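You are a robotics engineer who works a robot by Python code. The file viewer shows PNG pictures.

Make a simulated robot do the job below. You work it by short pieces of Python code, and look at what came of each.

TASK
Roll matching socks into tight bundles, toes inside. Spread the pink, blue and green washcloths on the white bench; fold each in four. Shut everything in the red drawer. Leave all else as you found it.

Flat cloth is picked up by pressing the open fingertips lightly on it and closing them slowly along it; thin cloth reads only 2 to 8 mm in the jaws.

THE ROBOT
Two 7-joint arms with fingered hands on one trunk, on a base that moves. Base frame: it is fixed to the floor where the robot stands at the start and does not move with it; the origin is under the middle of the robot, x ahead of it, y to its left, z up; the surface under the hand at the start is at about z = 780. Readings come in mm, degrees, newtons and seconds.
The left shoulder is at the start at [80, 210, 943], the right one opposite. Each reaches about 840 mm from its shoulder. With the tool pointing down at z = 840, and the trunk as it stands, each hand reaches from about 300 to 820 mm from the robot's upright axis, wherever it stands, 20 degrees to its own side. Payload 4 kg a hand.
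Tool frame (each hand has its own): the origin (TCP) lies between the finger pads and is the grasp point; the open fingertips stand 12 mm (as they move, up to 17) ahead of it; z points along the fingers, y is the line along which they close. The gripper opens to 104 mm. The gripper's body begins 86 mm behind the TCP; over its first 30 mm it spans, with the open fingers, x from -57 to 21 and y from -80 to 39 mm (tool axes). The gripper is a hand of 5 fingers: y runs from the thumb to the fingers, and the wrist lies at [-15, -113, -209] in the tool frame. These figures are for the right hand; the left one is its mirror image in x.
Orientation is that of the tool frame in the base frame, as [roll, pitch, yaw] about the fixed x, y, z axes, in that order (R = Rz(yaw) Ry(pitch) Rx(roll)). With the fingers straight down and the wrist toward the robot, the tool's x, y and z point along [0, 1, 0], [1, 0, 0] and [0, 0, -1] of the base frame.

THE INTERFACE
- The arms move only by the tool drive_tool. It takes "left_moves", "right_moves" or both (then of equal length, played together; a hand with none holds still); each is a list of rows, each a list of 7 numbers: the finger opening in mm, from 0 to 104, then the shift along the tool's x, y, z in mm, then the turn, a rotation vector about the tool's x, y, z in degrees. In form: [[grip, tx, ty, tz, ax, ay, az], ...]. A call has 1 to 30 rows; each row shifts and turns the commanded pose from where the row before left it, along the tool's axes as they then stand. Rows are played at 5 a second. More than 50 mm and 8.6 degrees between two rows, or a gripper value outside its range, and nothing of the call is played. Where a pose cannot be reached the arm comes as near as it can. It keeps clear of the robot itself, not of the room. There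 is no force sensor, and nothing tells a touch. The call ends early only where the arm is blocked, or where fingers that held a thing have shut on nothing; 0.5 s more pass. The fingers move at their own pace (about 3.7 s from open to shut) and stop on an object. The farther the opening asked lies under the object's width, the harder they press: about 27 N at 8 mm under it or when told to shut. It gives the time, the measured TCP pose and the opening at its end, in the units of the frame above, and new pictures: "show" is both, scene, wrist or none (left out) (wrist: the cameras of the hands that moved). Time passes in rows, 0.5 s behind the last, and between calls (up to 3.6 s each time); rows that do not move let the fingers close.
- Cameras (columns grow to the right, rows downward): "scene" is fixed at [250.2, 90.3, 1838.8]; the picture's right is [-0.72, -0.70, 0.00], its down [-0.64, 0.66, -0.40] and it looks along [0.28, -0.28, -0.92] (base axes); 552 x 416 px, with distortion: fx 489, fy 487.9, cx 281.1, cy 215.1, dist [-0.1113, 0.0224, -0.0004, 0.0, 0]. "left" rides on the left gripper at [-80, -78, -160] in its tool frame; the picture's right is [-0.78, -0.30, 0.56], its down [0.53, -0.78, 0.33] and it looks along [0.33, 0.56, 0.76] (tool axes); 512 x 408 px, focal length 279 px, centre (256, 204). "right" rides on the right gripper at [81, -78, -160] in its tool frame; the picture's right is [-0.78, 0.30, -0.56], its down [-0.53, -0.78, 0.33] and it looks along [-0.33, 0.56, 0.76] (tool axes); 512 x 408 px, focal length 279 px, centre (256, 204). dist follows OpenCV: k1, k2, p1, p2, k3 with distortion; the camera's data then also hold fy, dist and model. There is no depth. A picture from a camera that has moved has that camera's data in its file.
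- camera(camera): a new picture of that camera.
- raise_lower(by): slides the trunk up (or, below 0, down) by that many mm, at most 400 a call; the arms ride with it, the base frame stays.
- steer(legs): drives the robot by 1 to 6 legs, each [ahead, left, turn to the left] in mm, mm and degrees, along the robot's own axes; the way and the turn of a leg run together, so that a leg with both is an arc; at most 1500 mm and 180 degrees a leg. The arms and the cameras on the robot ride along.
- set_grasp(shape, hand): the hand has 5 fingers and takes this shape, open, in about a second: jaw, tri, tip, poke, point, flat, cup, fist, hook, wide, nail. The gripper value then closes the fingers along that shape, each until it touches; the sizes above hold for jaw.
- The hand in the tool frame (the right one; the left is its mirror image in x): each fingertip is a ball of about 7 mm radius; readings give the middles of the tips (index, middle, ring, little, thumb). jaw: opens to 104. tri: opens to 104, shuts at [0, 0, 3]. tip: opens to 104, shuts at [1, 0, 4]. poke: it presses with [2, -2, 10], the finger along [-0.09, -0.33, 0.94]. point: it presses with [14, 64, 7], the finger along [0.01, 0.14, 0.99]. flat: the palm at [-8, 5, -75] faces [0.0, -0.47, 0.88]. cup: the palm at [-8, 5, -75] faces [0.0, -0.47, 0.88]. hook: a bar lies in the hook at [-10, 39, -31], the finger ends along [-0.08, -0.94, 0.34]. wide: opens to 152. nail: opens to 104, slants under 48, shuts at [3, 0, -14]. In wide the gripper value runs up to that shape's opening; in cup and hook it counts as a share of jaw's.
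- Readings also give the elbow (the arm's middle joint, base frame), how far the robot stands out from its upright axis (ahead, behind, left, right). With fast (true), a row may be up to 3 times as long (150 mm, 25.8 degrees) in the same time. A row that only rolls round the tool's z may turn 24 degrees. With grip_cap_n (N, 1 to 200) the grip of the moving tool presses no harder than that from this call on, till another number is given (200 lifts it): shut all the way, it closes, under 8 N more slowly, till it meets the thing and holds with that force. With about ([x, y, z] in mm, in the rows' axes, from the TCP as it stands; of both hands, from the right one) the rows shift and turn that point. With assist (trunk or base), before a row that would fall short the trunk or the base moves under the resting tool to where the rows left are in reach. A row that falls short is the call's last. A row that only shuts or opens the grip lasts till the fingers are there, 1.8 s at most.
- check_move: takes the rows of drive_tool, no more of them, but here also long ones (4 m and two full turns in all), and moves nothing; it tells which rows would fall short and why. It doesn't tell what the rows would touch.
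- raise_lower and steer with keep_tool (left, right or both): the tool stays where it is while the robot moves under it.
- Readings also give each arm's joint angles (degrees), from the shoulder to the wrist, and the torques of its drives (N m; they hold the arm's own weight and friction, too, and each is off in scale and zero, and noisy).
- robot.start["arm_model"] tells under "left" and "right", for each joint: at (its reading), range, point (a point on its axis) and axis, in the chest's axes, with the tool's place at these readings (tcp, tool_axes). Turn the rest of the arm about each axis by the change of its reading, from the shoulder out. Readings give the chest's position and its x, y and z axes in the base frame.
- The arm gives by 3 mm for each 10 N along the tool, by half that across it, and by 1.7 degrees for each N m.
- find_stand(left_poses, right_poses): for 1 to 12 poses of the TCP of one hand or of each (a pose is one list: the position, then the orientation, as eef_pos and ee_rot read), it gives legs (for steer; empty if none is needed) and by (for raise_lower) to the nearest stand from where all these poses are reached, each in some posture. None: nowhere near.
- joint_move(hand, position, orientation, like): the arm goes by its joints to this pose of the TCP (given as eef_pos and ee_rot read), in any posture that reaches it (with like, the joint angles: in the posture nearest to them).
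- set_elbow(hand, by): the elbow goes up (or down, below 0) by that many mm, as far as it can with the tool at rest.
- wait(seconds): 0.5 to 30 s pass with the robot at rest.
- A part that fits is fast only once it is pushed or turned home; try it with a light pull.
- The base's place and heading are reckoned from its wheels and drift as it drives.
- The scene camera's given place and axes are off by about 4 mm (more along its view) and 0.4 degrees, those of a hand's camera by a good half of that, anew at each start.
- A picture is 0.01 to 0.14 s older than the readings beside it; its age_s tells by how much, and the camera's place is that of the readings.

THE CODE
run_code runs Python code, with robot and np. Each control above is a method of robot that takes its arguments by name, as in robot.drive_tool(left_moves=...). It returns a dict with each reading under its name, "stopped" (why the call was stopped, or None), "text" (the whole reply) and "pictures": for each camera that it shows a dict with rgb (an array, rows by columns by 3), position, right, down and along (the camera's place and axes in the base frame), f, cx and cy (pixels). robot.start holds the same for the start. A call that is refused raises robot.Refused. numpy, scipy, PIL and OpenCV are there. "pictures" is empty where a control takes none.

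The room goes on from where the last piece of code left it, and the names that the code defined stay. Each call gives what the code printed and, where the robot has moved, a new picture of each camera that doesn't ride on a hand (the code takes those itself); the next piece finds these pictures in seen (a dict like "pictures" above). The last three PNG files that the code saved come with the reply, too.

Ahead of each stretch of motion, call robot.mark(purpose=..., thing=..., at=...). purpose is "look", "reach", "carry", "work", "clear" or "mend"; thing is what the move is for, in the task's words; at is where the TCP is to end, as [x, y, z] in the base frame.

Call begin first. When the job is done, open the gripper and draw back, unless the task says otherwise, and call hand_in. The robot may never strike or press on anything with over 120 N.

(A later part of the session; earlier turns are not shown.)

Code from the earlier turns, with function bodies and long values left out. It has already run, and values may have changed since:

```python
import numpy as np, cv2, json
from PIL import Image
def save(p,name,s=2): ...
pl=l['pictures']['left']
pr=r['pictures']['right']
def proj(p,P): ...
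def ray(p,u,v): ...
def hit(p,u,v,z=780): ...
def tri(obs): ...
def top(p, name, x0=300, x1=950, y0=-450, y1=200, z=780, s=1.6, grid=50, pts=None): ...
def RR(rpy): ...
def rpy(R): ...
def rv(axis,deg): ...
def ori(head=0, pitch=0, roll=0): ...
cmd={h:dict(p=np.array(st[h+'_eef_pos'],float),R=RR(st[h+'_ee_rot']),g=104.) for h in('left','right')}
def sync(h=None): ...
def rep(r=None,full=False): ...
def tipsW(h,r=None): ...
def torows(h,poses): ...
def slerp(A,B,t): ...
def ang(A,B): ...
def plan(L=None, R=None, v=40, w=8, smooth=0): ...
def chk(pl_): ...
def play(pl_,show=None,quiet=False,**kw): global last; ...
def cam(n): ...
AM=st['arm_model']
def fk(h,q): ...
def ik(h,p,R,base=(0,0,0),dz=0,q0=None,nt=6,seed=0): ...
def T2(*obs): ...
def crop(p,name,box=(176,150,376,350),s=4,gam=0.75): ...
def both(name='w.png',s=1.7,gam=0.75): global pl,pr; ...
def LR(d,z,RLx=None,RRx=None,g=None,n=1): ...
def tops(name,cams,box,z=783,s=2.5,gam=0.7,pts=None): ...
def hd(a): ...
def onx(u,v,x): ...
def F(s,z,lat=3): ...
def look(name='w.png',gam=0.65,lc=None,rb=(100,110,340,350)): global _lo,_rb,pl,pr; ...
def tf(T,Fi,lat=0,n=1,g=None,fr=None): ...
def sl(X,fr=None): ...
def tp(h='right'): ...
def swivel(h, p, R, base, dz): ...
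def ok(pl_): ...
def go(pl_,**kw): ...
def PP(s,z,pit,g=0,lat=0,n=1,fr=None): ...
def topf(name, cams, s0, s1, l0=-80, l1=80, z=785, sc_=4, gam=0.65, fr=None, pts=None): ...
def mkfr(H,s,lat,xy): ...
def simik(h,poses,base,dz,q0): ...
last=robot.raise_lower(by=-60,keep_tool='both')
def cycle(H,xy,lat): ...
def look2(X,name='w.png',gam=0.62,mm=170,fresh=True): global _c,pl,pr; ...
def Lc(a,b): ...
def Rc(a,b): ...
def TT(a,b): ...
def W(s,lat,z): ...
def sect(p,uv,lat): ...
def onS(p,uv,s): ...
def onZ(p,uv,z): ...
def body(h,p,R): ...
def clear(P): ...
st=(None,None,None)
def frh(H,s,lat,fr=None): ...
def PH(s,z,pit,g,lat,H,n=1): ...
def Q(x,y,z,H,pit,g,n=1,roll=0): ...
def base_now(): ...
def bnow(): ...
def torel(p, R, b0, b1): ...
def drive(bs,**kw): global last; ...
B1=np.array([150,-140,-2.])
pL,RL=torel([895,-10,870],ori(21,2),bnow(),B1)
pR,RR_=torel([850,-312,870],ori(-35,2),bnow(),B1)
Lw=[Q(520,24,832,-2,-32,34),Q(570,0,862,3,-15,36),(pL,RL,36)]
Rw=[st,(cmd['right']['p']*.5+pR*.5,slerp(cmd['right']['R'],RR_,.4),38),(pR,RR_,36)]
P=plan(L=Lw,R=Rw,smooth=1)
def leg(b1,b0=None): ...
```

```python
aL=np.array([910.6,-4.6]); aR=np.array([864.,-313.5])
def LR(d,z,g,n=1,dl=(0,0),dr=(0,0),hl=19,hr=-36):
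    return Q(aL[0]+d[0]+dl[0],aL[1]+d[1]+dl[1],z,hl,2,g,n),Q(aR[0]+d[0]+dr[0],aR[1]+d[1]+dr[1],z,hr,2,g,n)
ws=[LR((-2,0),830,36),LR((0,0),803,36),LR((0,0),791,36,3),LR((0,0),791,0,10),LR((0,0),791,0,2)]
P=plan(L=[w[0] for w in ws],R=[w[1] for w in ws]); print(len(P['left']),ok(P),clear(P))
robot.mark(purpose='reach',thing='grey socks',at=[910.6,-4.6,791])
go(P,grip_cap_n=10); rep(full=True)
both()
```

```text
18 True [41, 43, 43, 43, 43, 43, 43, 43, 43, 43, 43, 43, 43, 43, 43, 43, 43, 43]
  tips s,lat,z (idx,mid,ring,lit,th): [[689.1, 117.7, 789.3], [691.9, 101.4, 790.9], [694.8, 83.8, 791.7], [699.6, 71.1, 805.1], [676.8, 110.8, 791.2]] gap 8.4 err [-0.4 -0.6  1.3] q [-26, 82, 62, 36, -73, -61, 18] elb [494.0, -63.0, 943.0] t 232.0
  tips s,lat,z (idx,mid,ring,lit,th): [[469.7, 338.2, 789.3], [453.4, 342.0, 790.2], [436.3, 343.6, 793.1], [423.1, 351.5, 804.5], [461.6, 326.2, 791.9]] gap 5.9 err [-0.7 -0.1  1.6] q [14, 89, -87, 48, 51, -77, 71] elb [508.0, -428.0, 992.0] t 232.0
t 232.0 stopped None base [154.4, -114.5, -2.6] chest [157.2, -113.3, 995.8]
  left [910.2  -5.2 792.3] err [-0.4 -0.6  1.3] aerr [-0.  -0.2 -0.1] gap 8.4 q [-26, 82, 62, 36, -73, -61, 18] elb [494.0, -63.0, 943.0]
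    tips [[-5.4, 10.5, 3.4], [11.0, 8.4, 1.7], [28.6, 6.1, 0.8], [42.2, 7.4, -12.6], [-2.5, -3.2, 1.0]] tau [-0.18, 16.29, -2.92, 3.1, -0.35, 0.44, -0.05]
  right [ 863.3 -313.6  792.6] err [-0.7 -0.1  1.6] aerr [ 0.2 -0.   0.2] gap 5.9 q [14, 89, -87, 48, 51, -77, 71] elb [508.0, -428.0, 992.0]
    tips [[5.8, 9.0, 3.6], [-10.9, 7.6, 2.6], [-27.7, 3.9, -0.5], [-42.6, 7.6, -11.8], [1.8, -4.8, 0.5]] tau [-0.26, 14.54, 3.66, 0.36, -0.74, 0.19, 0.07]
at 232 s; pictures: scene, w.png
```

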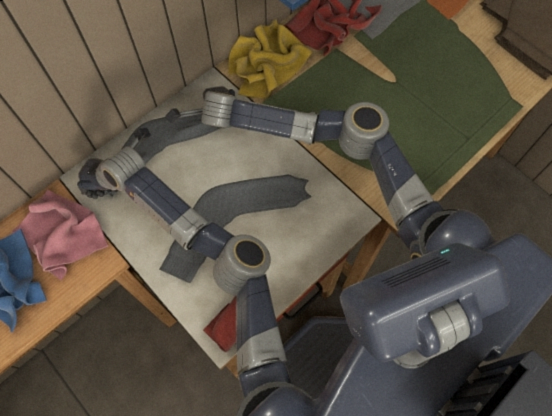

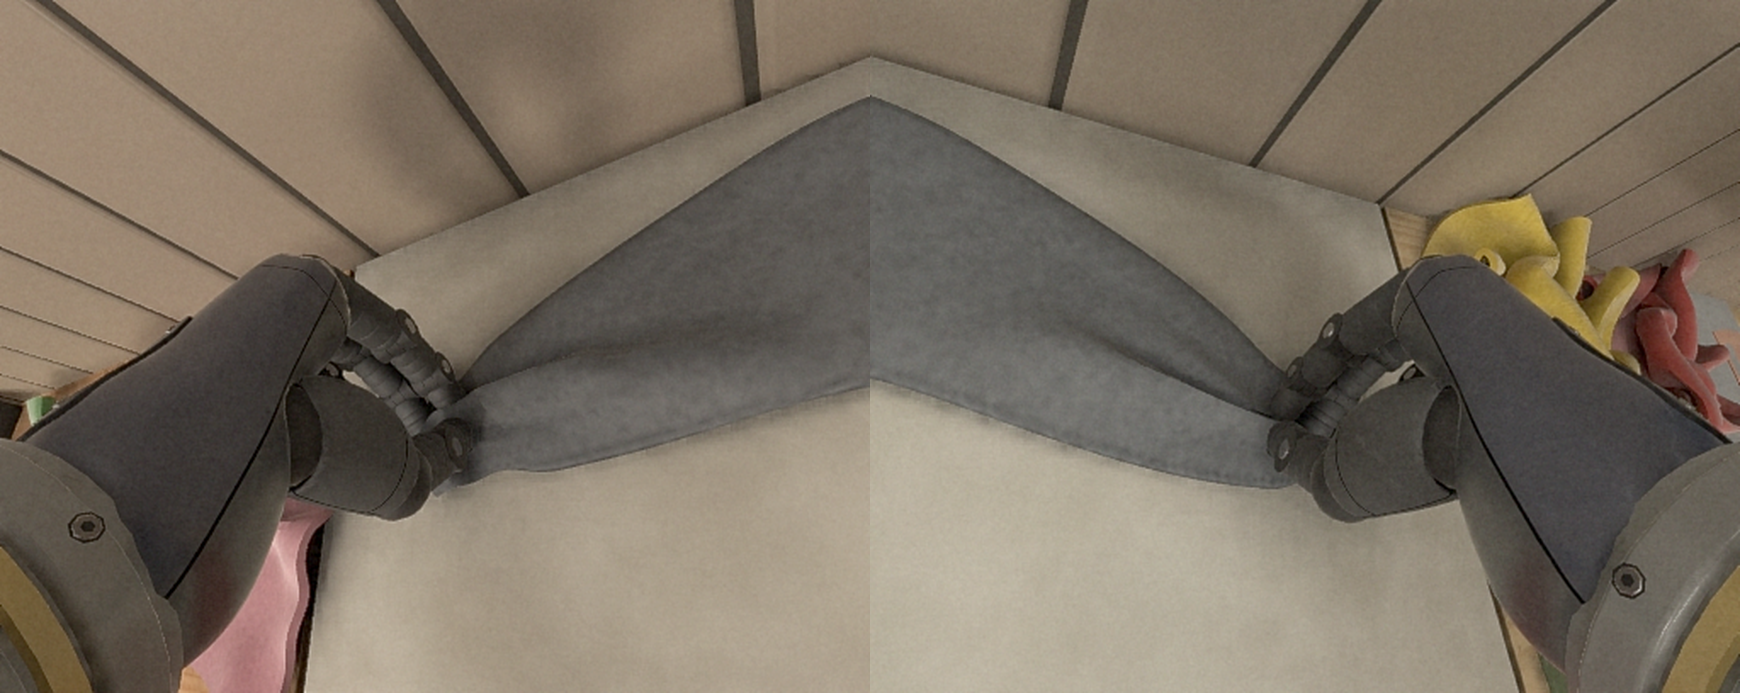

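```python
ws=[LR((-3,0),815,0,2),LR((-20,1),860,0),LR((-60,4),905,0),LR((-115,8),925,0,2),LR((-155,12),915,0,3)]
P=plan(L=[w[0] for w in ws],R=[w[1] for w in ws],smooth=1); print(len(P['left']),ok(P),min(clear(P)))
robot.mark(purpose='carry',thing='grey socks',at=[float(x) for x in ws[-1][0][0]])
go(P)
both()
tops('t.png',[pl,pr],(540,800,-380,70),s=2)
```

```text
11 True 43
  tips s,lat,z (idx,mid,ring,lit,th): [[572.2, 16.5, 912.6], [575.0, -0.1, 913.4], [577.4, -17.0, 915.6], [582.6, -30.1, 928.5], [559.0, 8.3, 914.0]] gap 8.2 err [0.5 0.5 0.6] q [-50, 87, 59, 82, -77, -81, -7] elb [413.0, -153.0, 969.0] t 235.6
  tips s,lat,z (idx,mid,ring,lit,th): [[351.9, 236.6, 912.0], [335.3, 240.0, 911.9], [318.5, 242.1, 916.0], [304.7, 248.6, 927.9], [343.3, 225.2, 914.3]] gap 5.4 err [-0.7  0.8  0.3] q [30, 102, -76, 88, 62, -103, 84] elb [462.0, -500.0, 1055.0] t 235.6
at 236 s; pictures: scene, w.png, t.png
```

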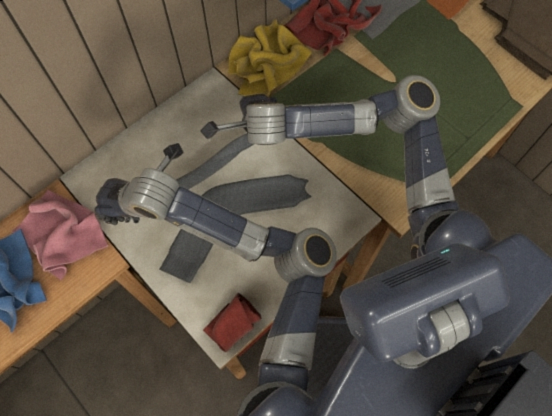

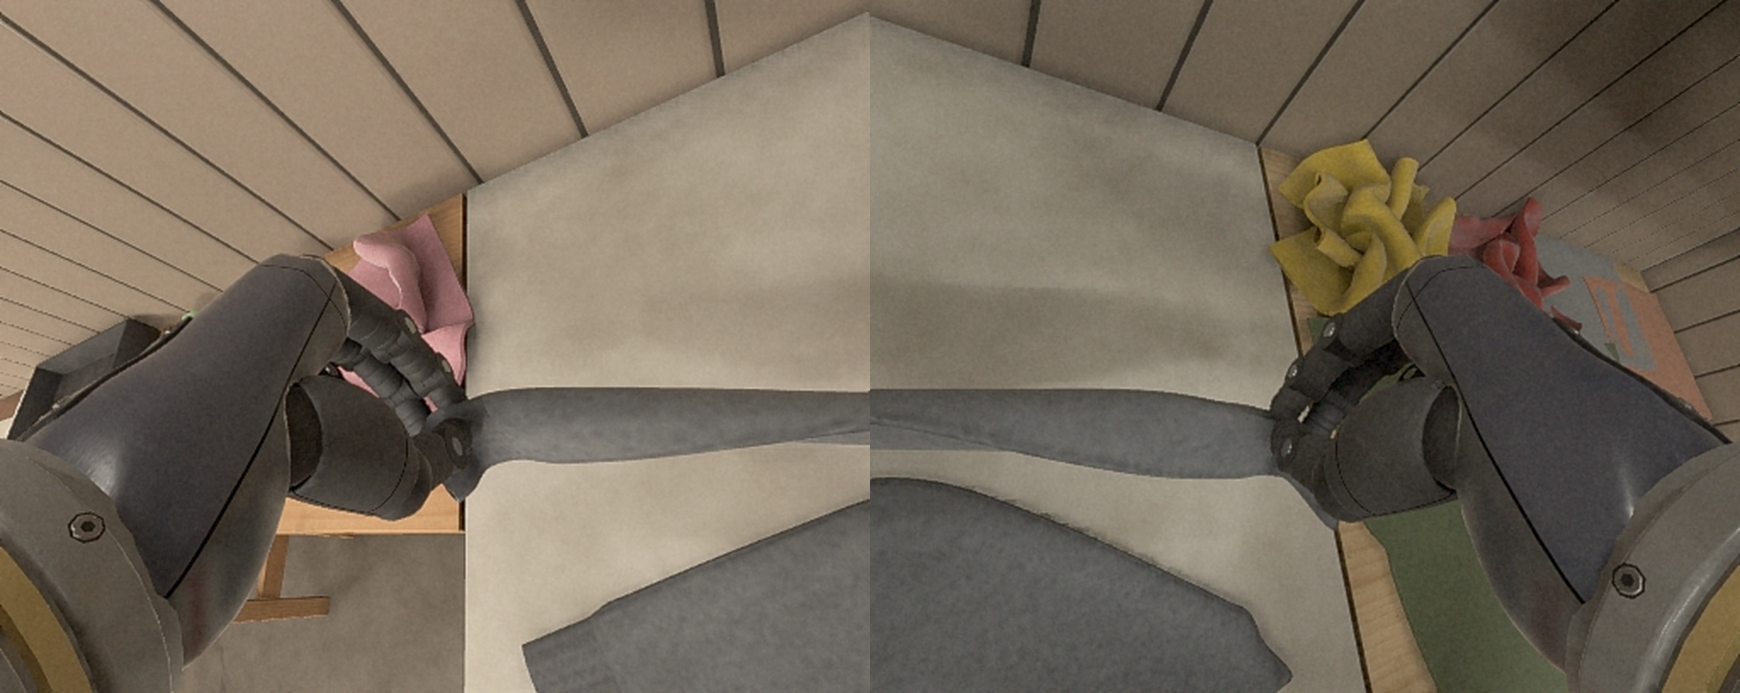

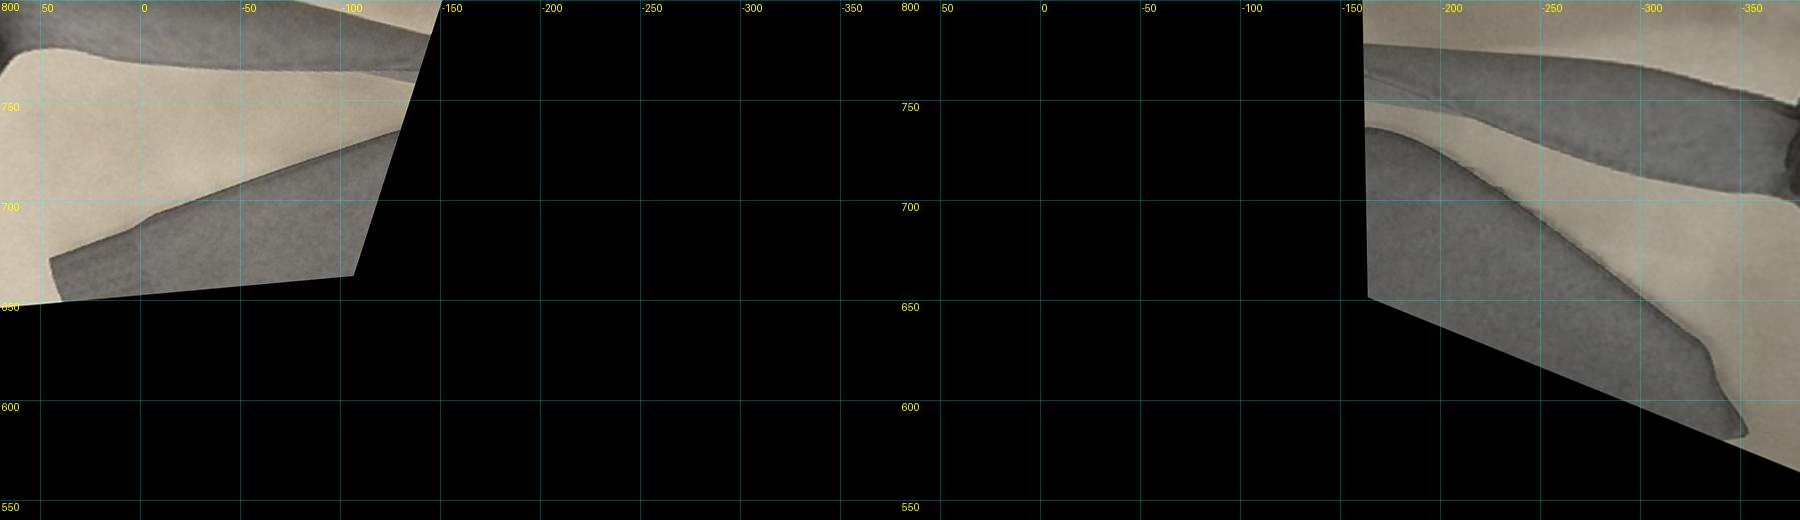

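```python
print(AM['right']['range'],AM['left']['range'])
ws=[LR((-153,12),902,0,2),LR((-160,12),885,0,2),LR((-189,12),862,0,2),LR((-223,12.5),835,0,2),LR((-253,12.5),812,0,2),LR((-269.5,12.5),799,0,2)]
P=plan(L=[w[0] for w in ws],R=[w[1] for w in ws],smooth=1); print(len(P['left']),ok(P),min(clear(P)))
if ok(P):
    robot.mark(purpose='carry',thing='grey socks',at=[float(x) for x in ws[-1][0][0]])
    go(P)
    both()
    tops('t.png',[pl,pr],(540,800,-380,70),s=2)
```

```text
[[-107.0, 107.0], [-66.0, 124.0], [-147.0, 147.0], [2.0, 147.0], [-164.0, 164.0], [-115.0, 115.0], [-172.0, 172.0]] [[-107.0, 107.0], [-66.0, 124.0], [-147.0, 147.0], [2.0, 147.0], [-164.0, 164.0], [-115.0, 115.0], [-172.0, 172.0]]
12 True 43
  tips s,lat,z (idx,mid,ring,lit,th): [[479.9, -51.7, 797.3], [482.8, -68.3, 798.1], [485.1, -85.1, 800.3], [490.3, -98.3, 813.2], [466.8, -59.9, 798.7]] gap 8.3 err [0.3 0.9 1.3] q [-71, 68, 71, 113, -66, -77, -12] elb [302.0, -175.0, 874.0] t 238.9
  tips s,lat,z (idx,mid,ring,lit,th): [[259.2, 169.5, 795.9], [242.7, 172.9, 795.8], [225.8, 175.0, 799.9], [212.0, 181.5, 811.8], [250.7, 158.2, 798.2]] gap 5.4 err [-0.6  0.1  0.2] q [39, 97, -92, 118, 59, -100, 111] elb [436.0, -537.0, 1032.0] t 238.9
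at 239 s; pictures: scene, w.png, t.png
```

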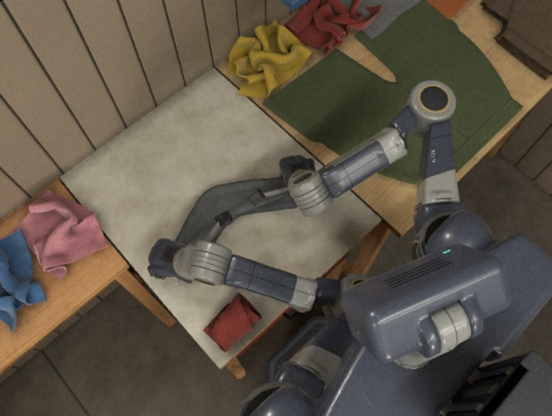

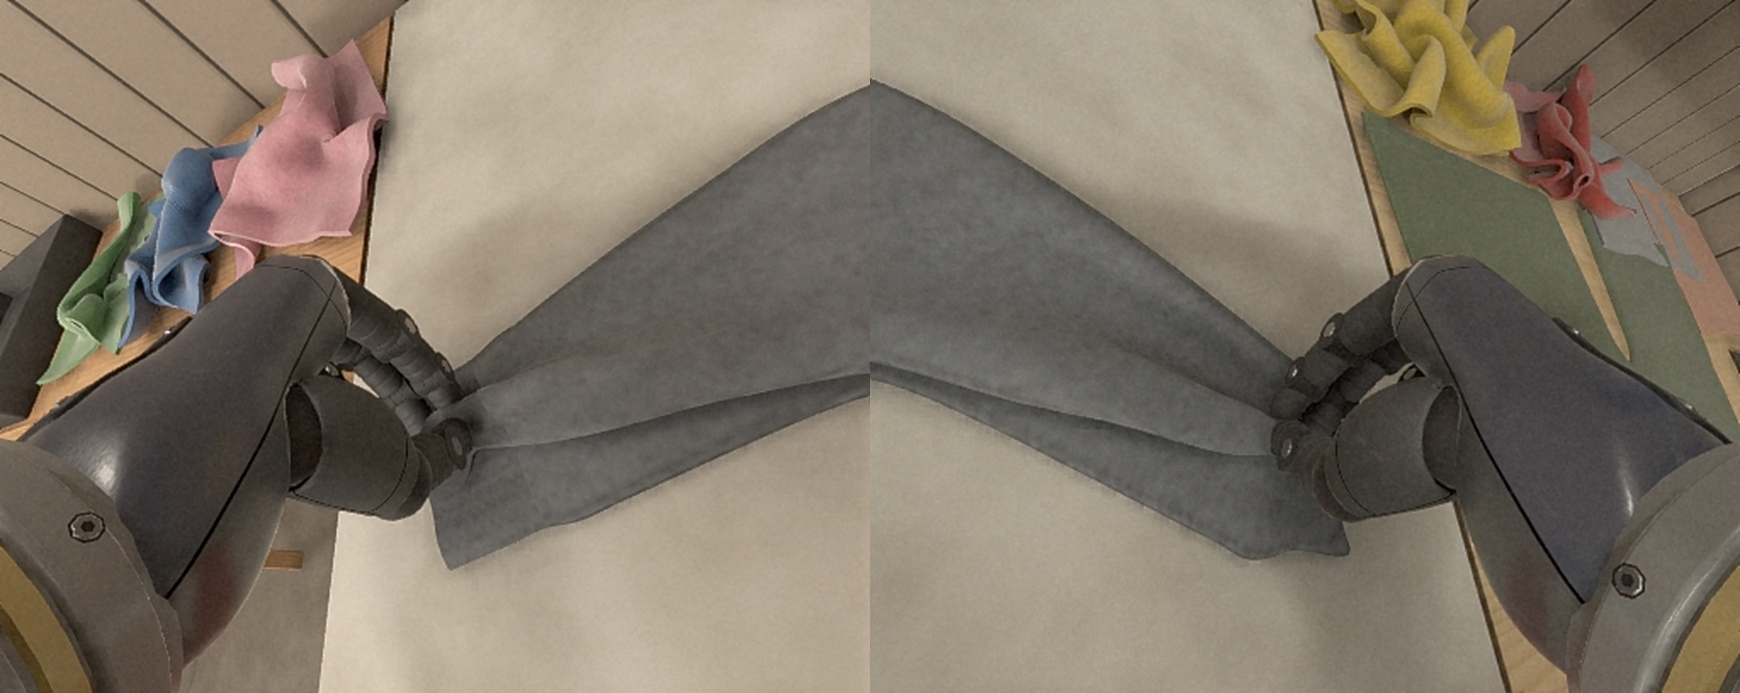

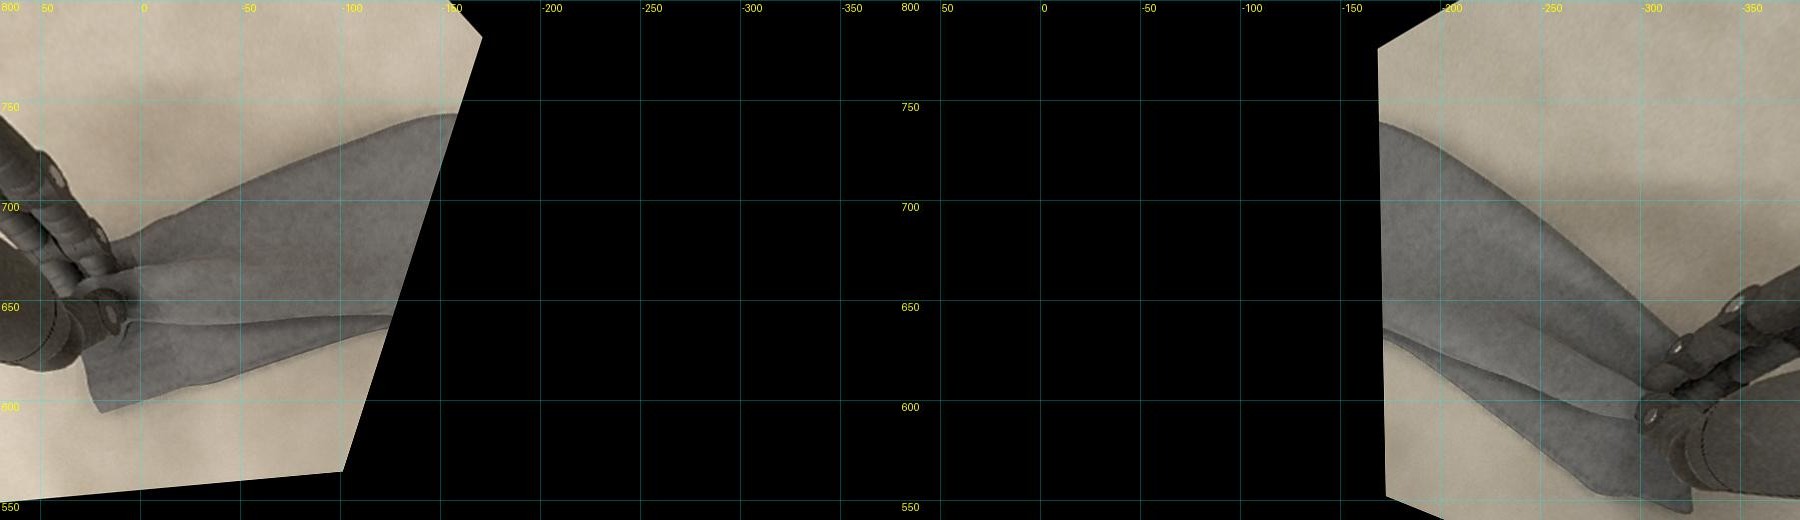

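```python
a=crop(pl,None,(220,190,380,350),5.4,0.5); b=crop(pr,None,(132,190,292,350),5.4,0.5)
im=Image.new('RGB',(a.width*2,a.height)); im.paste(a,(0,0)); im.paste(b,(a.width,0)); im.save('w.png')
```

```text
at 239 s; pictures: w.png
```

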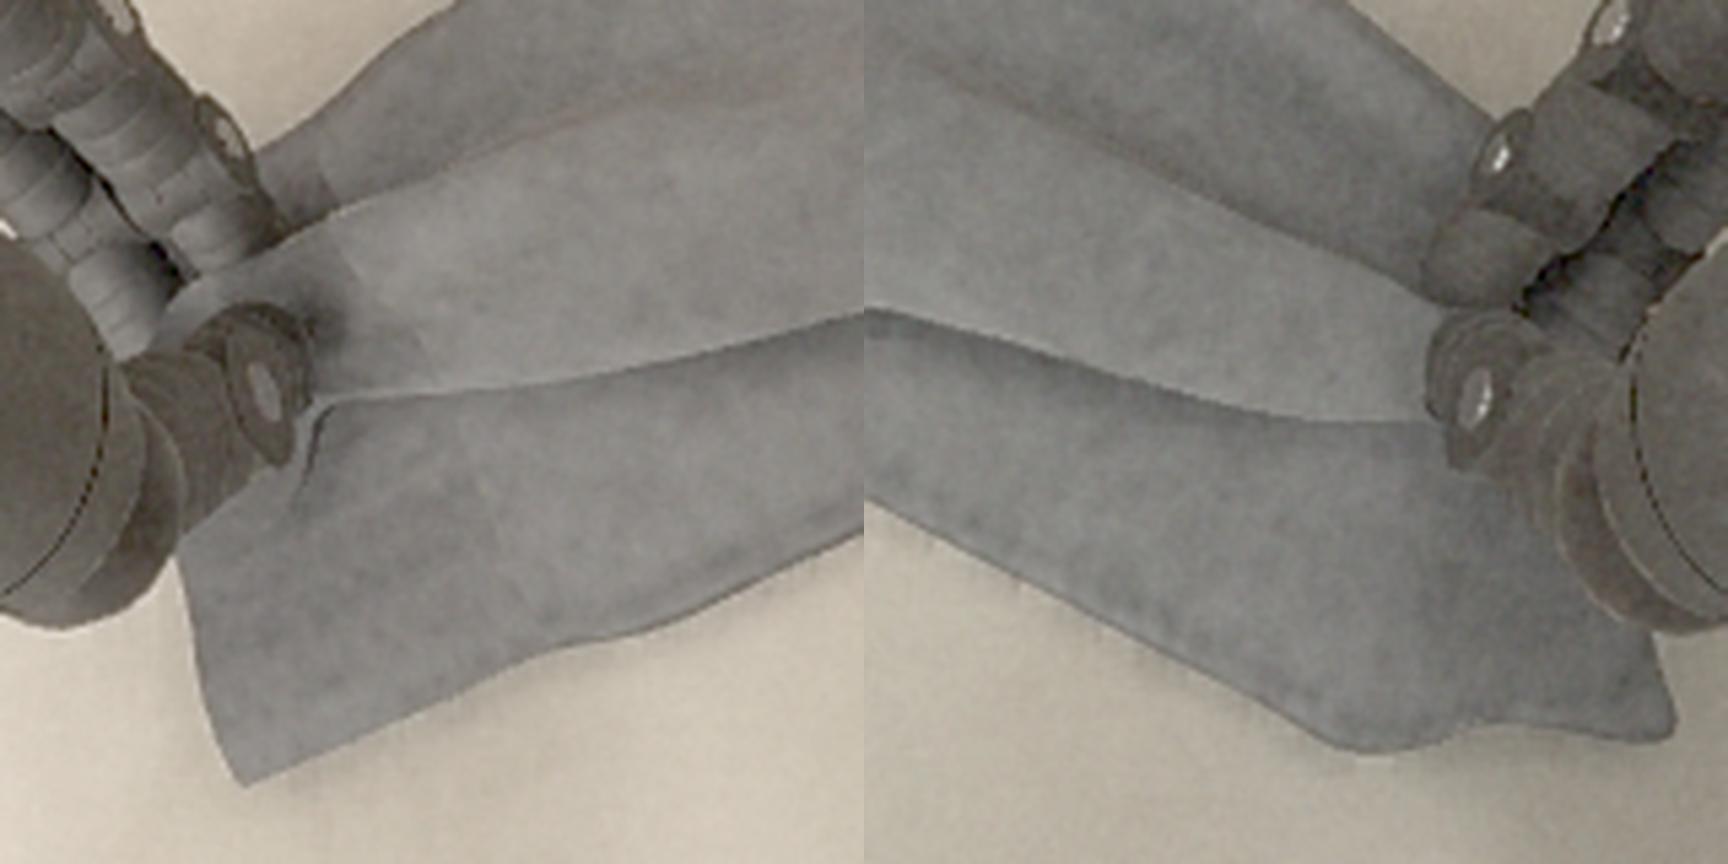

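```python
ws=[LR((-272,12.5),812,0,1),LR((-275,12.5),822,0,2),LR((-275,12.5),811,0,2),LR((-272,12.5),802,0,2),LR((-269.5,12.5),797,0,1)]
P=plan(L=[w[0] for w in ws],R=[w[1] for w in ws]); print(len(P['left']),ok(P),min(clear(P)))
robot.mark(purpose='mend',thing='grey socks',at=[float(x) for x in ws[-1][0][0]])
go(P)
def ends(gam=0.5):
    global pl,pr
    pl=cam('left'); pr=cam('right')
    a=crop(pl,None,(200,150,420,370),3.9,gam); b=crop(pr,None,(92,150,312,370),3.9,gam)
    im=Image.new('RGB',(a.width*2,a.height)); im.paste(a,(0,0)); im.paste(b,(a.width,0)); im.save('w.png')
ends()
```

```text
8 True 43
  tips s,lat,z (idx,mid,ring,lit,th): [[479.4, -51.3, 795.4], [482.3, -67.9, 796.2], [484.6, -84.7, 798.4], [489.9, -97.9, 811.3], [466.3, -59.5, 796.8]] gap 7.8 err [0.1 0.3 1.4] q [-71, 67, 71, 113, -66, -77, -12] elb [301.0, -174.0, 871.0] t 241.0
  tips s,lat,z (idx,mid,ring,lit,th): [[258.9, 169.5, 794.0], [242.3, 172.9, 793.9], [225.4, 175.0, 798.0], [211.7, 181.5, 809.9], [250.3, 158.1, 796.3]] gap 5.4 err [-0.9 -0.1  0.3] q [38, 100, -94, 118, 61, -97, 112] elb [435.0, -534.0, 1048.0] t 241.0
at 241 s; pictures: scene, w.png
```

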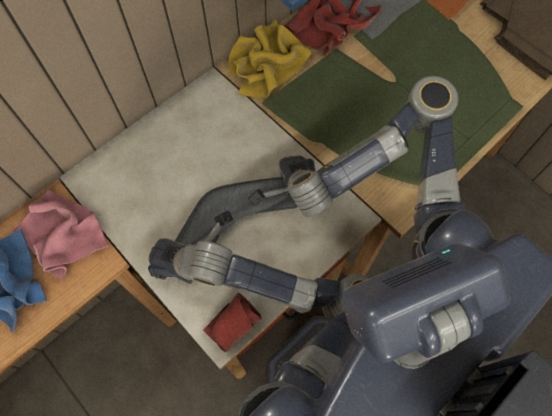

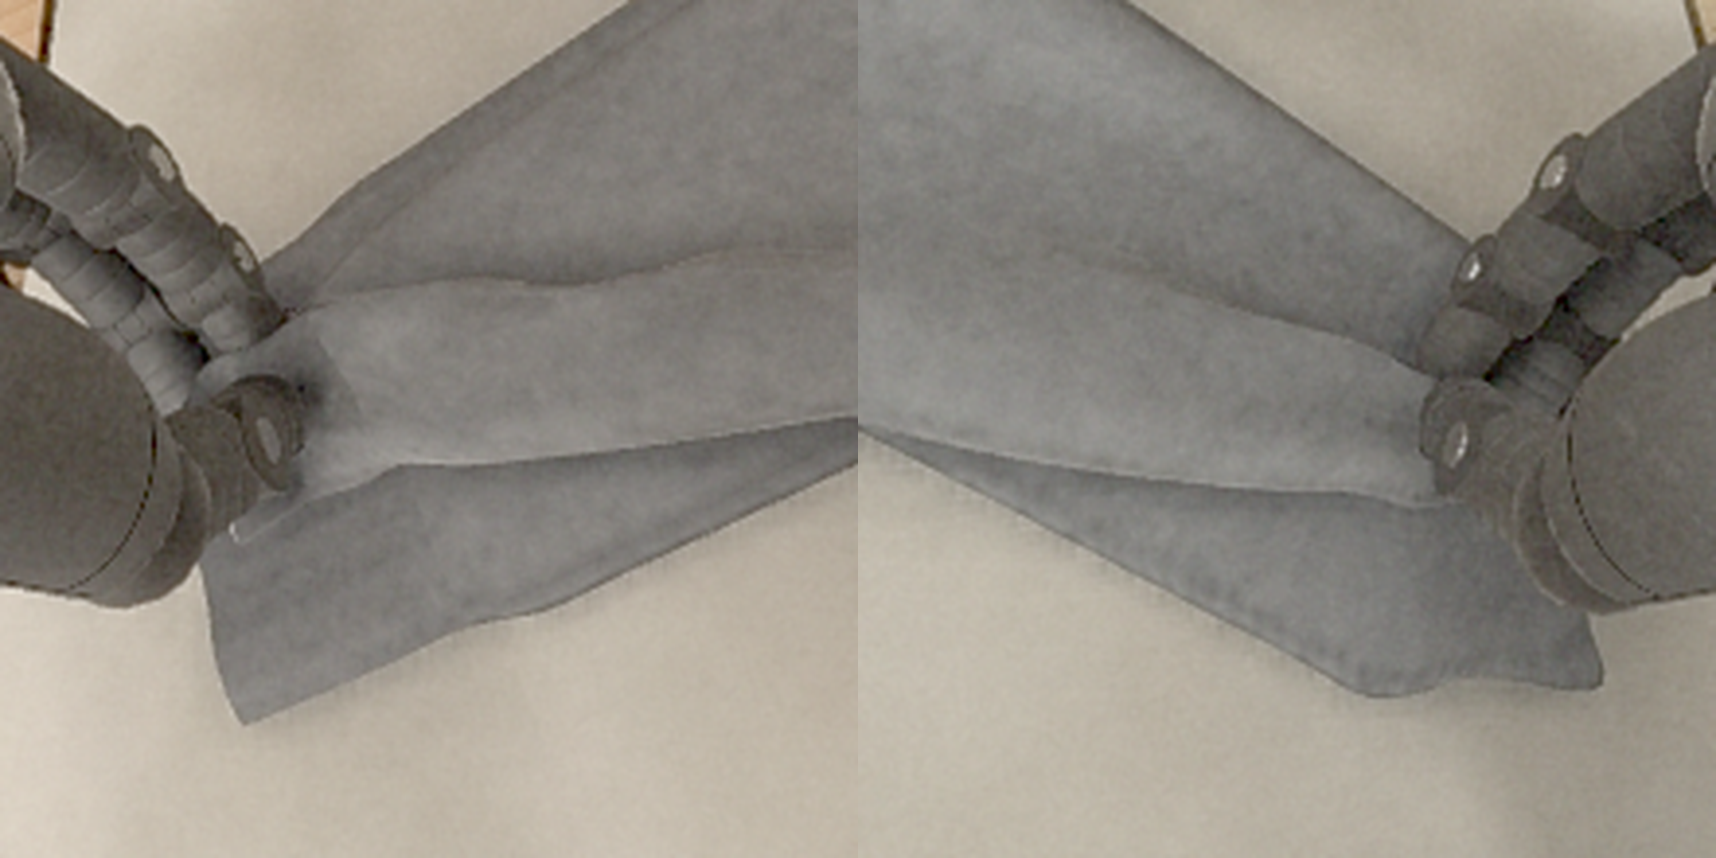

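```python
def LR2(d,zl,zr,g,n):
    a,b=LR(d,zl,g,n); b=(np.array([b[0][0],b[0][1],zr]),)+b[1:]; return a,b
ws=[LR2((-269.5,12.5),793,794,6,1),LR2((-270,12.5),792.5,793.5,38,8),LR2((-270,12.5),792.5,793.5,38,1)]
P=plan(L=[w[0] for w in ws],R=[w[1] for w in ws]); print(len(P['left']),ok(P),min(clear(P)))
robot.mark(purpose='work',thing='grey socks',at=[float(x) for x in ws[-1][0][0]])
go(P); ends(); tops('t.png',[pl,pr],(520,780,-380,70),s=2)
```

```text
10 True 43
  tips s,lat,z (idx,mid,ring,lit,th): [[493.3, -46.0, 791.9], [498.2, -62.8, 792.3], [504.3, -78.8, 795.9], [509.1, -92.0, 808.2], [442.4, -68.5, 790.3]] gap 39.8 err [-0.2  0.2  3. ] q [-72, 66, 72, 113, -66, -77, -12] elb [300.0, -173.0, 870.0] t 244.0
  tips s,lat,z (idx,mid,ring,lit,th): [[261.8, 177.7, 791.5], [246.7, 187.1, 791.7], [229.7, 188.7, 794.6], [216.1, 195.0, 807.1], [245.6, 146.7, 792.6]] gap 31.3 err [-1.   0.3  0.7] q [38, 100, -94, 118, 60, -97, 113] elb [436.0, -534.0, 1046.0] t 244.0
at 244 s; pictures: scene, w.png, t.png
```

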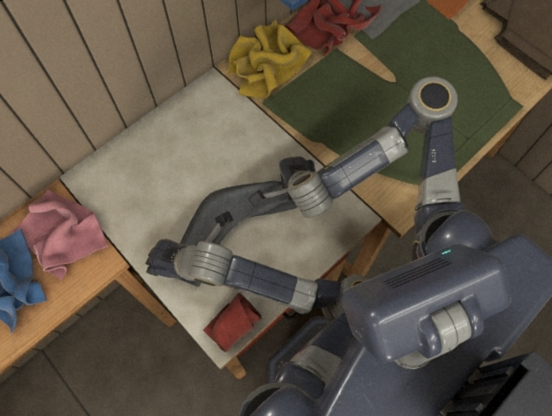

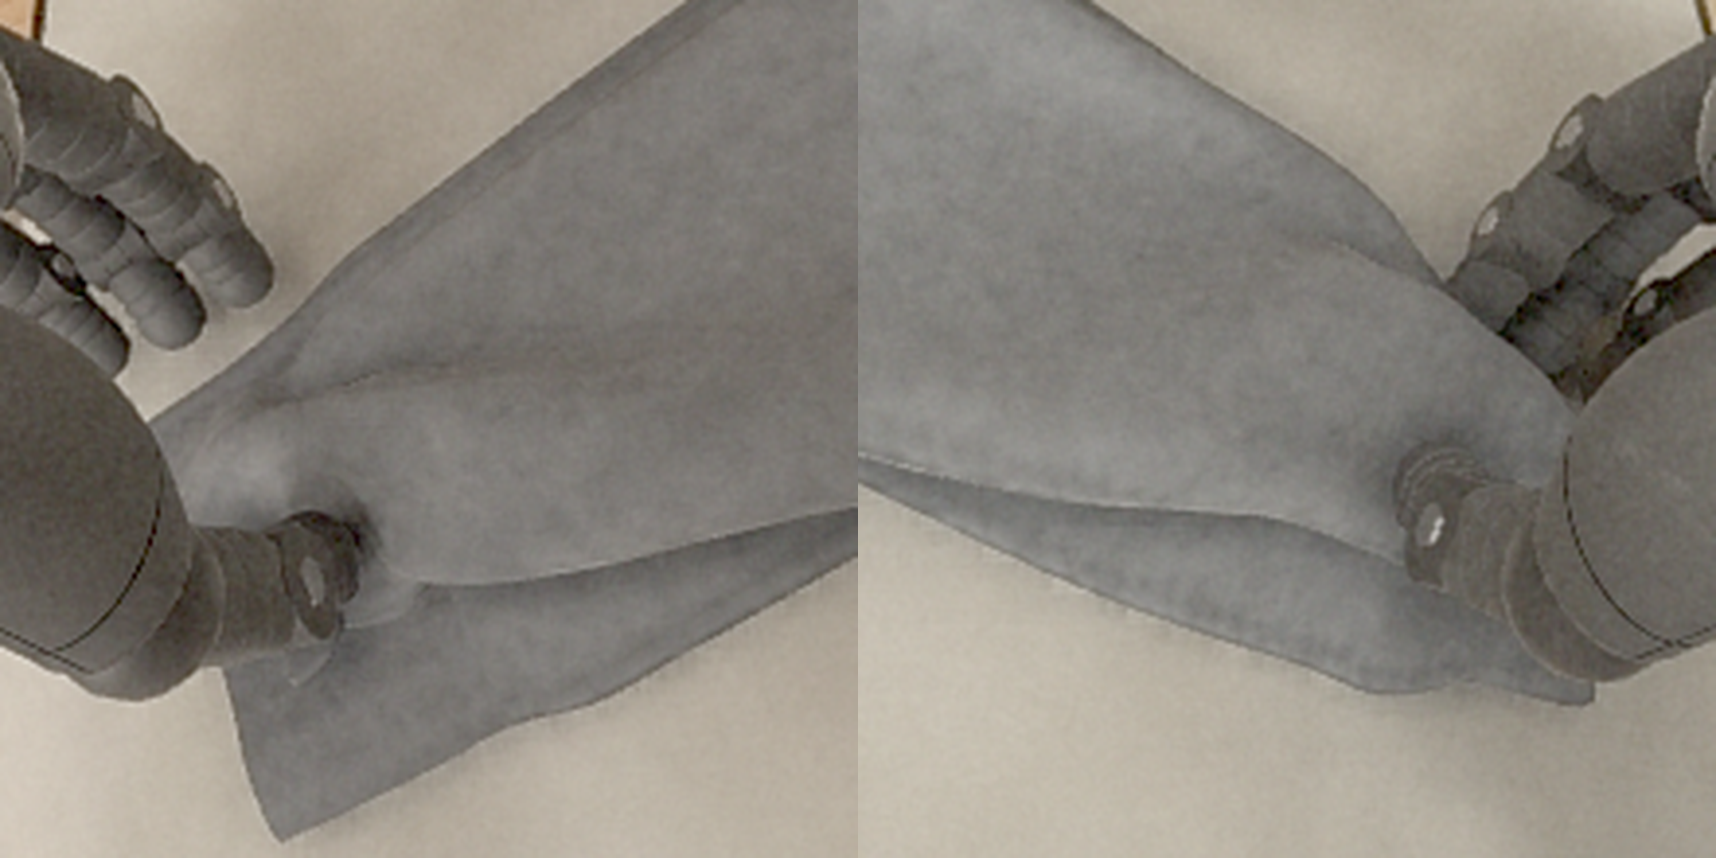

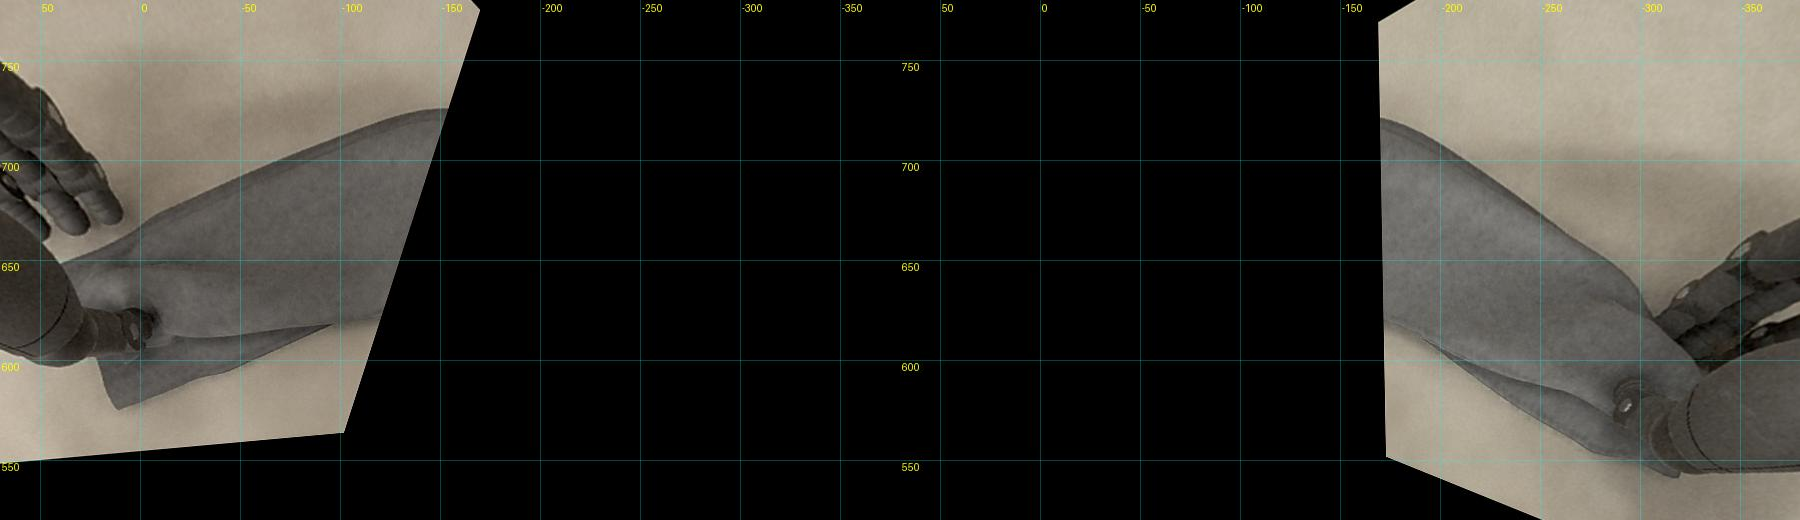

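```python
ws=[LR((-270,12.5),812,40,2),LR((-250,5),870,40,hl=19,hr=-22),LR((-215,-5),900,36,hl=22,hr=-5)]
P=plan(L=[w[0] for w in ws],R=[w[1] for w in ws],smooth=1); print(len(P['left']),ok(P),clear(P))
robot.mark(purpose='clear',thing='grey socks',at=[float(x) for x in ws[-1][0][0]])
go(P)
pl0=cam('left'); pr0=cam('right')
robot.mark(purpose='reach',thing='grey socks',at=[590,-295,830])
drive([(-110,-75,-12)]); rep()
sc=cam('scene'); pl=cam('left'); pr=cam('right')
tops('t.png',[sc,pl0,pr0],(500,780,-380,70),s=1.4)
tops('u.png',[pl,pr],(500,780,-380,70),s=2)
```

```text
7 True [43, 43, 49, 58, 67, 78, 89]
  tips s,lat,z (idx,mid,ring,lit,th): [[527.2, -0.7, 897.0], [531.7, -18.2, 897.5], [536.3, -34.0, 899.6], [542.0, -47.1, 913.1], [479.5, -19.9, 896.6]] gap 37.0 err [0.2 0.  0. ] q [-60, 82, 58, 95, -80, -83, -6] elb [363.0, -177.0, 944.0] t 247.2
  tips s,lat,z (idx,mid,ring,lit,th): [[307.3, 220.0, 896.6], [297.5, 234.2, 896.3], [286.3, 247.3, 900.6], [277.3, 259.4, 913.3], [264.9, 191.6, 895.1]] gap 35.6 err [-0.7  0.5 -0.6] q [51, 98, -71, 108, 70, -86, 60] elb [385.0, -577.0, 1033.0] t 247.2
[[-268.    6.   -9.]] None [-107.2, -74.8, -11.6] 250.2
t 250.2 stopped None base [-107.2, -74.8, -11.6] chest [-106.5, -75.2, 994.9]
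  left [442.3 -59.2 900.6] err [0. 0. 0.] aerr [0. 0. 0.] gap 37.0 q [-60, 82, 58, 95, -80, -83, -6] elb [87.0, -171.0, 945.0]
  right [ 345.7 -355.9  899.9] err [0. 0. 0.] aerr [0. 0. 0.] gap 35.6 q [50, 94, -67, 108, 66, -91, 58] elb [55.0, -567.0, 1006.0]
at 250 s; pictures: scene, t.png, u.png
```

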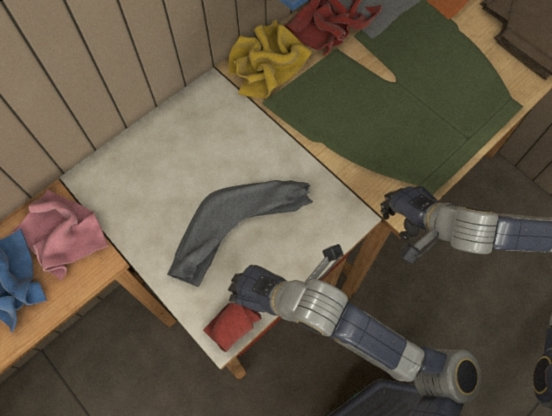

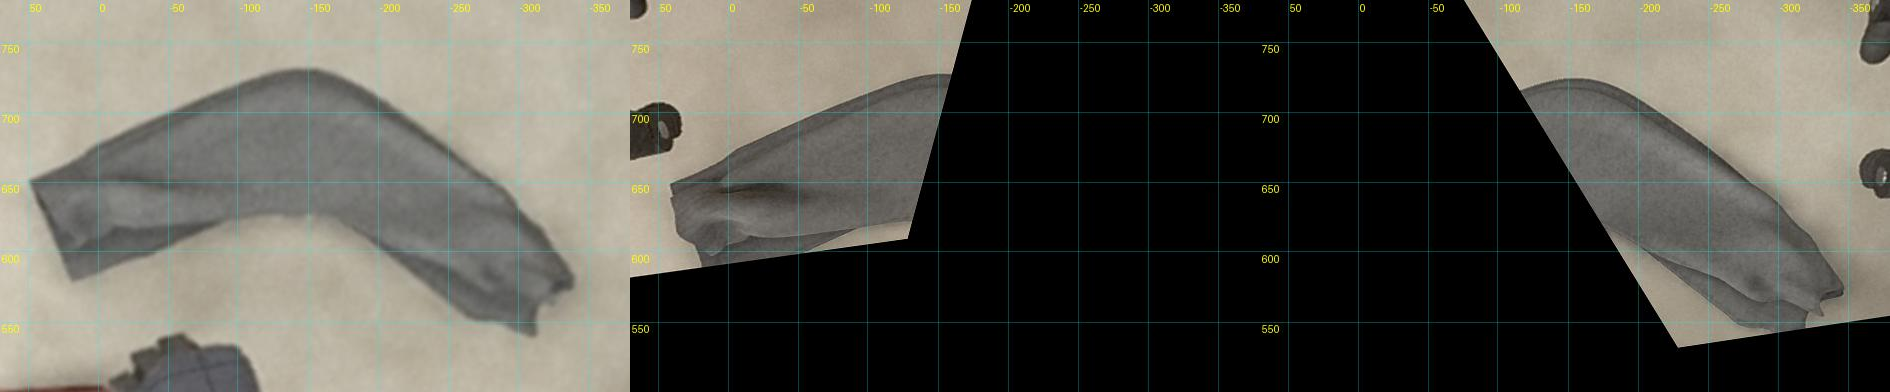

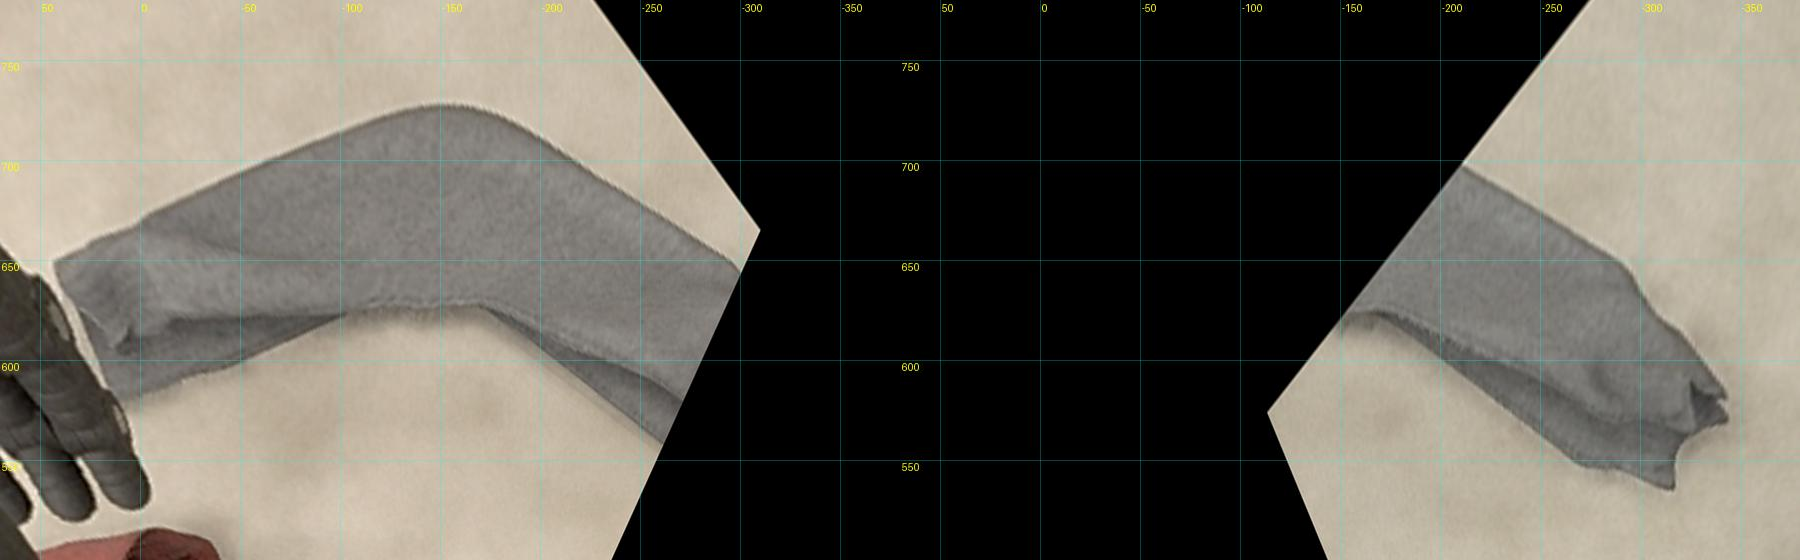

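```python
FG=dict(H=0.,N=np.array([277.5,-215.,0]))
B=bnow()
def trial(h,poses):
    o=simik(h,poses,B,52,last[h+'_joint angles']); return [(round(e,1),np.round(q).astype(int).tolist()) for e,q,_ in o]
for h,lat in(('right',20),('left',-15)):
    sg=1 if h=='right' else -1
    seq=[PP(140,800,2,0,lat,fr=FG),PP(110,790,30,0,lat,fr=FG),PP(105,800,55,0,lat,fr=FG),PP(105,800,72,0,lat,fr=FG),PP(105,805,45,0,lat,fr=FG),PP(100,815,10,0,lat,fr=FG),PP(115,825,-25,0,lat,fr=FG),PP(145,815,-50,0,lat,fr=FG),PP(200,815,-50,0,lat,fr=FG)]
    for x in trial(h,seq): print(h,x)
top(pr,'t.png',510,660,-370,-230,785,5)
```

```text
right (np.float64(0.0), [29, 84, -83, 96, 53, -75, 57])
right (np.float64(0.0), [40, 76, -102, 119, 5, -69, 85])
right (np.float64(0.0), [46, 63, -119, 117, -43, -71, 102])
right (np.float64(0.0), [48, 55, -126, 106, -72, -75, 115])
right (np.float64(0.0), [48, 59, -107, 121, -25, -67, 84])
right (np.float64(0.0), [35, 80, -82, 112, 42, -79, 64])
right (np.float64(0.0), [19, 93, -81, 74, 83, -91, 42])
right (np.float64(0.0), [-6, 94, -91, 20, 96, -106, 15])
right (np.float64(24.0), [-15, 95, -95, 2, 96, -101, 6])
left (np.float64(0.0), [-71, 66, 60, 86, -68, -77, 9])
left (np.float64(0.0), [-77, 31, 36, 100, -64, -71, 37])
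left (np.float64(0.0), [-71, 15, 20, 97, -86, -63, 67])
left (np.float64(0.0), [-62, 10, 9, 87, -109, -63, 91])
left (np.float64(0.0), [-67, 20, 17, 100, -73, -68, 54])
left (np.float64(0.0), [-70, 49, 38, 97, -58, -88, 19])
left (np.float64(0.0), [-58, 83, 64, 67, -74, -99, 7])
left (np.float64(0.0), [-31, 94, 88, 22, -85, -106, 21])
left (np.float64(17.8), [-18, 94, 91, 2, -85, -101, 29])
at 250 s; pictures: t.png
```

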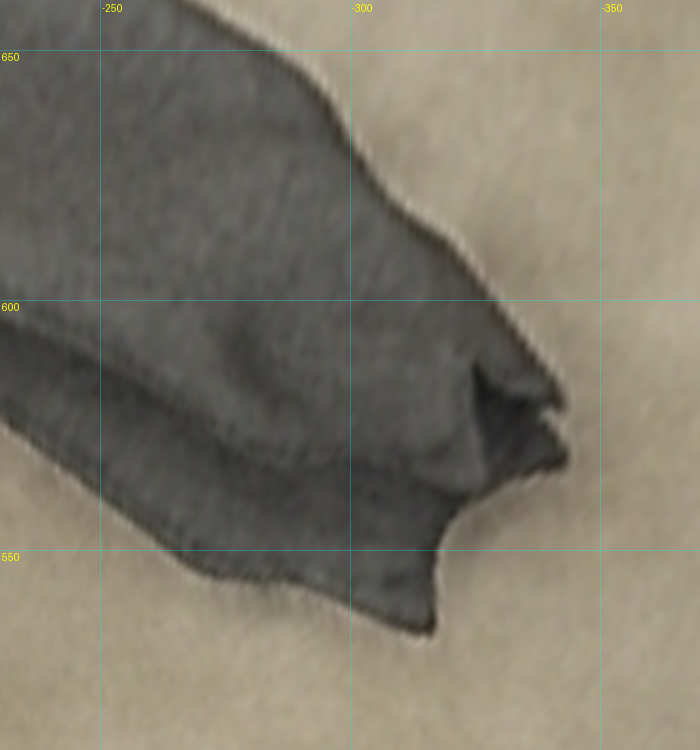

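```python
toe0=np.array([554.,-330.5,0]); H0=54.; toe1=np.array([FG['N'][0]+98,-215.,0])
def rig(t):
    H=H0*(1-t); toe=toe0+(toe1-toe0)*t
    return dict(H=H,N=toe-98*hd(H))
LP0=np.array([662.,-68,0]); lrel=sl(LP0,rig(0))
def slideposes(t,zl=792,zr=789,n=1):
    f=rig(t)
    R_=tf((72,zr+4.5),(147,zr),14,n,fr=f)
    L_=(f['N']+lrel[0]*hd(f['H'])+lrel[1]*hd(f['H']-90)+[0,0,zl],ori(25-H0*t,2),24,n)
    return L_,R_
a=slideposes(0,850,850); b=slideposes(0,812,812); c=slideposes(0,799,797,1); d=slideposes(0,792,789,2)
P=plan(L=[a[0],b[0],c[0],d[0]],R=[a[1],b[1],c[1],d[1]]); print(len(P['left']),ok(P),clear(P))
P2=plan(L=[a[0],b[0],c[0],d[0]]+[slideposes(t)[0] for t in np.linspace(.1,1,10)],R=[a[1],b[1],c[1],d[1]]+[slideposes(t)[1] for t in np.linspace(.1,1,10)]); print(len(P2['left']),ok(P2),clear(P2))
print(slideposes(1))
```

```text
right hand would fall short: row 9 (row 9: joint 4 at its end (1 is at the shoulder); short by 9.0 mm and 3.0 degrees; no clear posture reaches the last pose from here; it does with the base 100.0 mm ahead and 0.0 to the left; it does with the tool turned by [5.0, -30.0, 1.0] degrees about the base axes; with assist the robot looks for a place from which the rows are in reach)
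left fingertips at the last pose, as now bent (base frame): [[688.0, -63.0, 789.0], [681.0, -47.0, 789.0], [674.0, -32.0, 792.0], [670.0, -17.0, 805.0], [639.0, -79.0, 788.0]]
right fingertips at the last pose, as now bent (base frame): [[583.0, -306.0, 790.0], [597.0, -315.0, 790.0], [611.0, -325.0, 794.0], [625.0, -332.0, 807.0], [558.0, -350.0, 793.0]]
13 False [100, 111, 123, 134, 132, 125, 119, 112, 105, 105, 106, 106, 106]
right hand would fall short: row 9 (row 9: joint 4 at its end (1 is at the shoulder); short by 9.0 mm and 3.0 degrees; another posture of the arm reaches the last pose; with assist the robot looks for a place from which the rows are in reach)
left fingertips at the last pose, as now bent (base frame): [[671.0, -166.0, 789.0], [679.0, -151.0, 789.0], [688.0, -136.0, 792.0], [697.0, -124.0, 805.0], [629.0, -136.0, 789.0]]
right fingertips at the last pose, as now bent (base frame): [[413.0, -223.0, 790.0], [414.0, -240.0, 790.0], [414.0, -257.0, 794.0], [416.0, -272.0, 807.0], [362.0, -229.0, 793.0]]
23 False [100, 111, 123, 134, 132, 125, 119, 112, 105, 105, 106, 106, 106, 106, 106, 106, 106, 106, 106, 106, 106, 106, 106]
((array([ 651.3, -148.1,  792. ]), array([[ 0.5,  0.9,  0. ],
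       [ 0.9, -0.5, -0. ],
       [ 0. ,  0. , -1. ]]), 24, 1), (array([ 387.1, -229. ,  794.5]), array([[ 0.,  1., -0.],
       [ 1.,  0.,  0.],
       [ 0., -0., -1.]]), 60.134878718209166, 1))
at 250 s; pictures: scene
```

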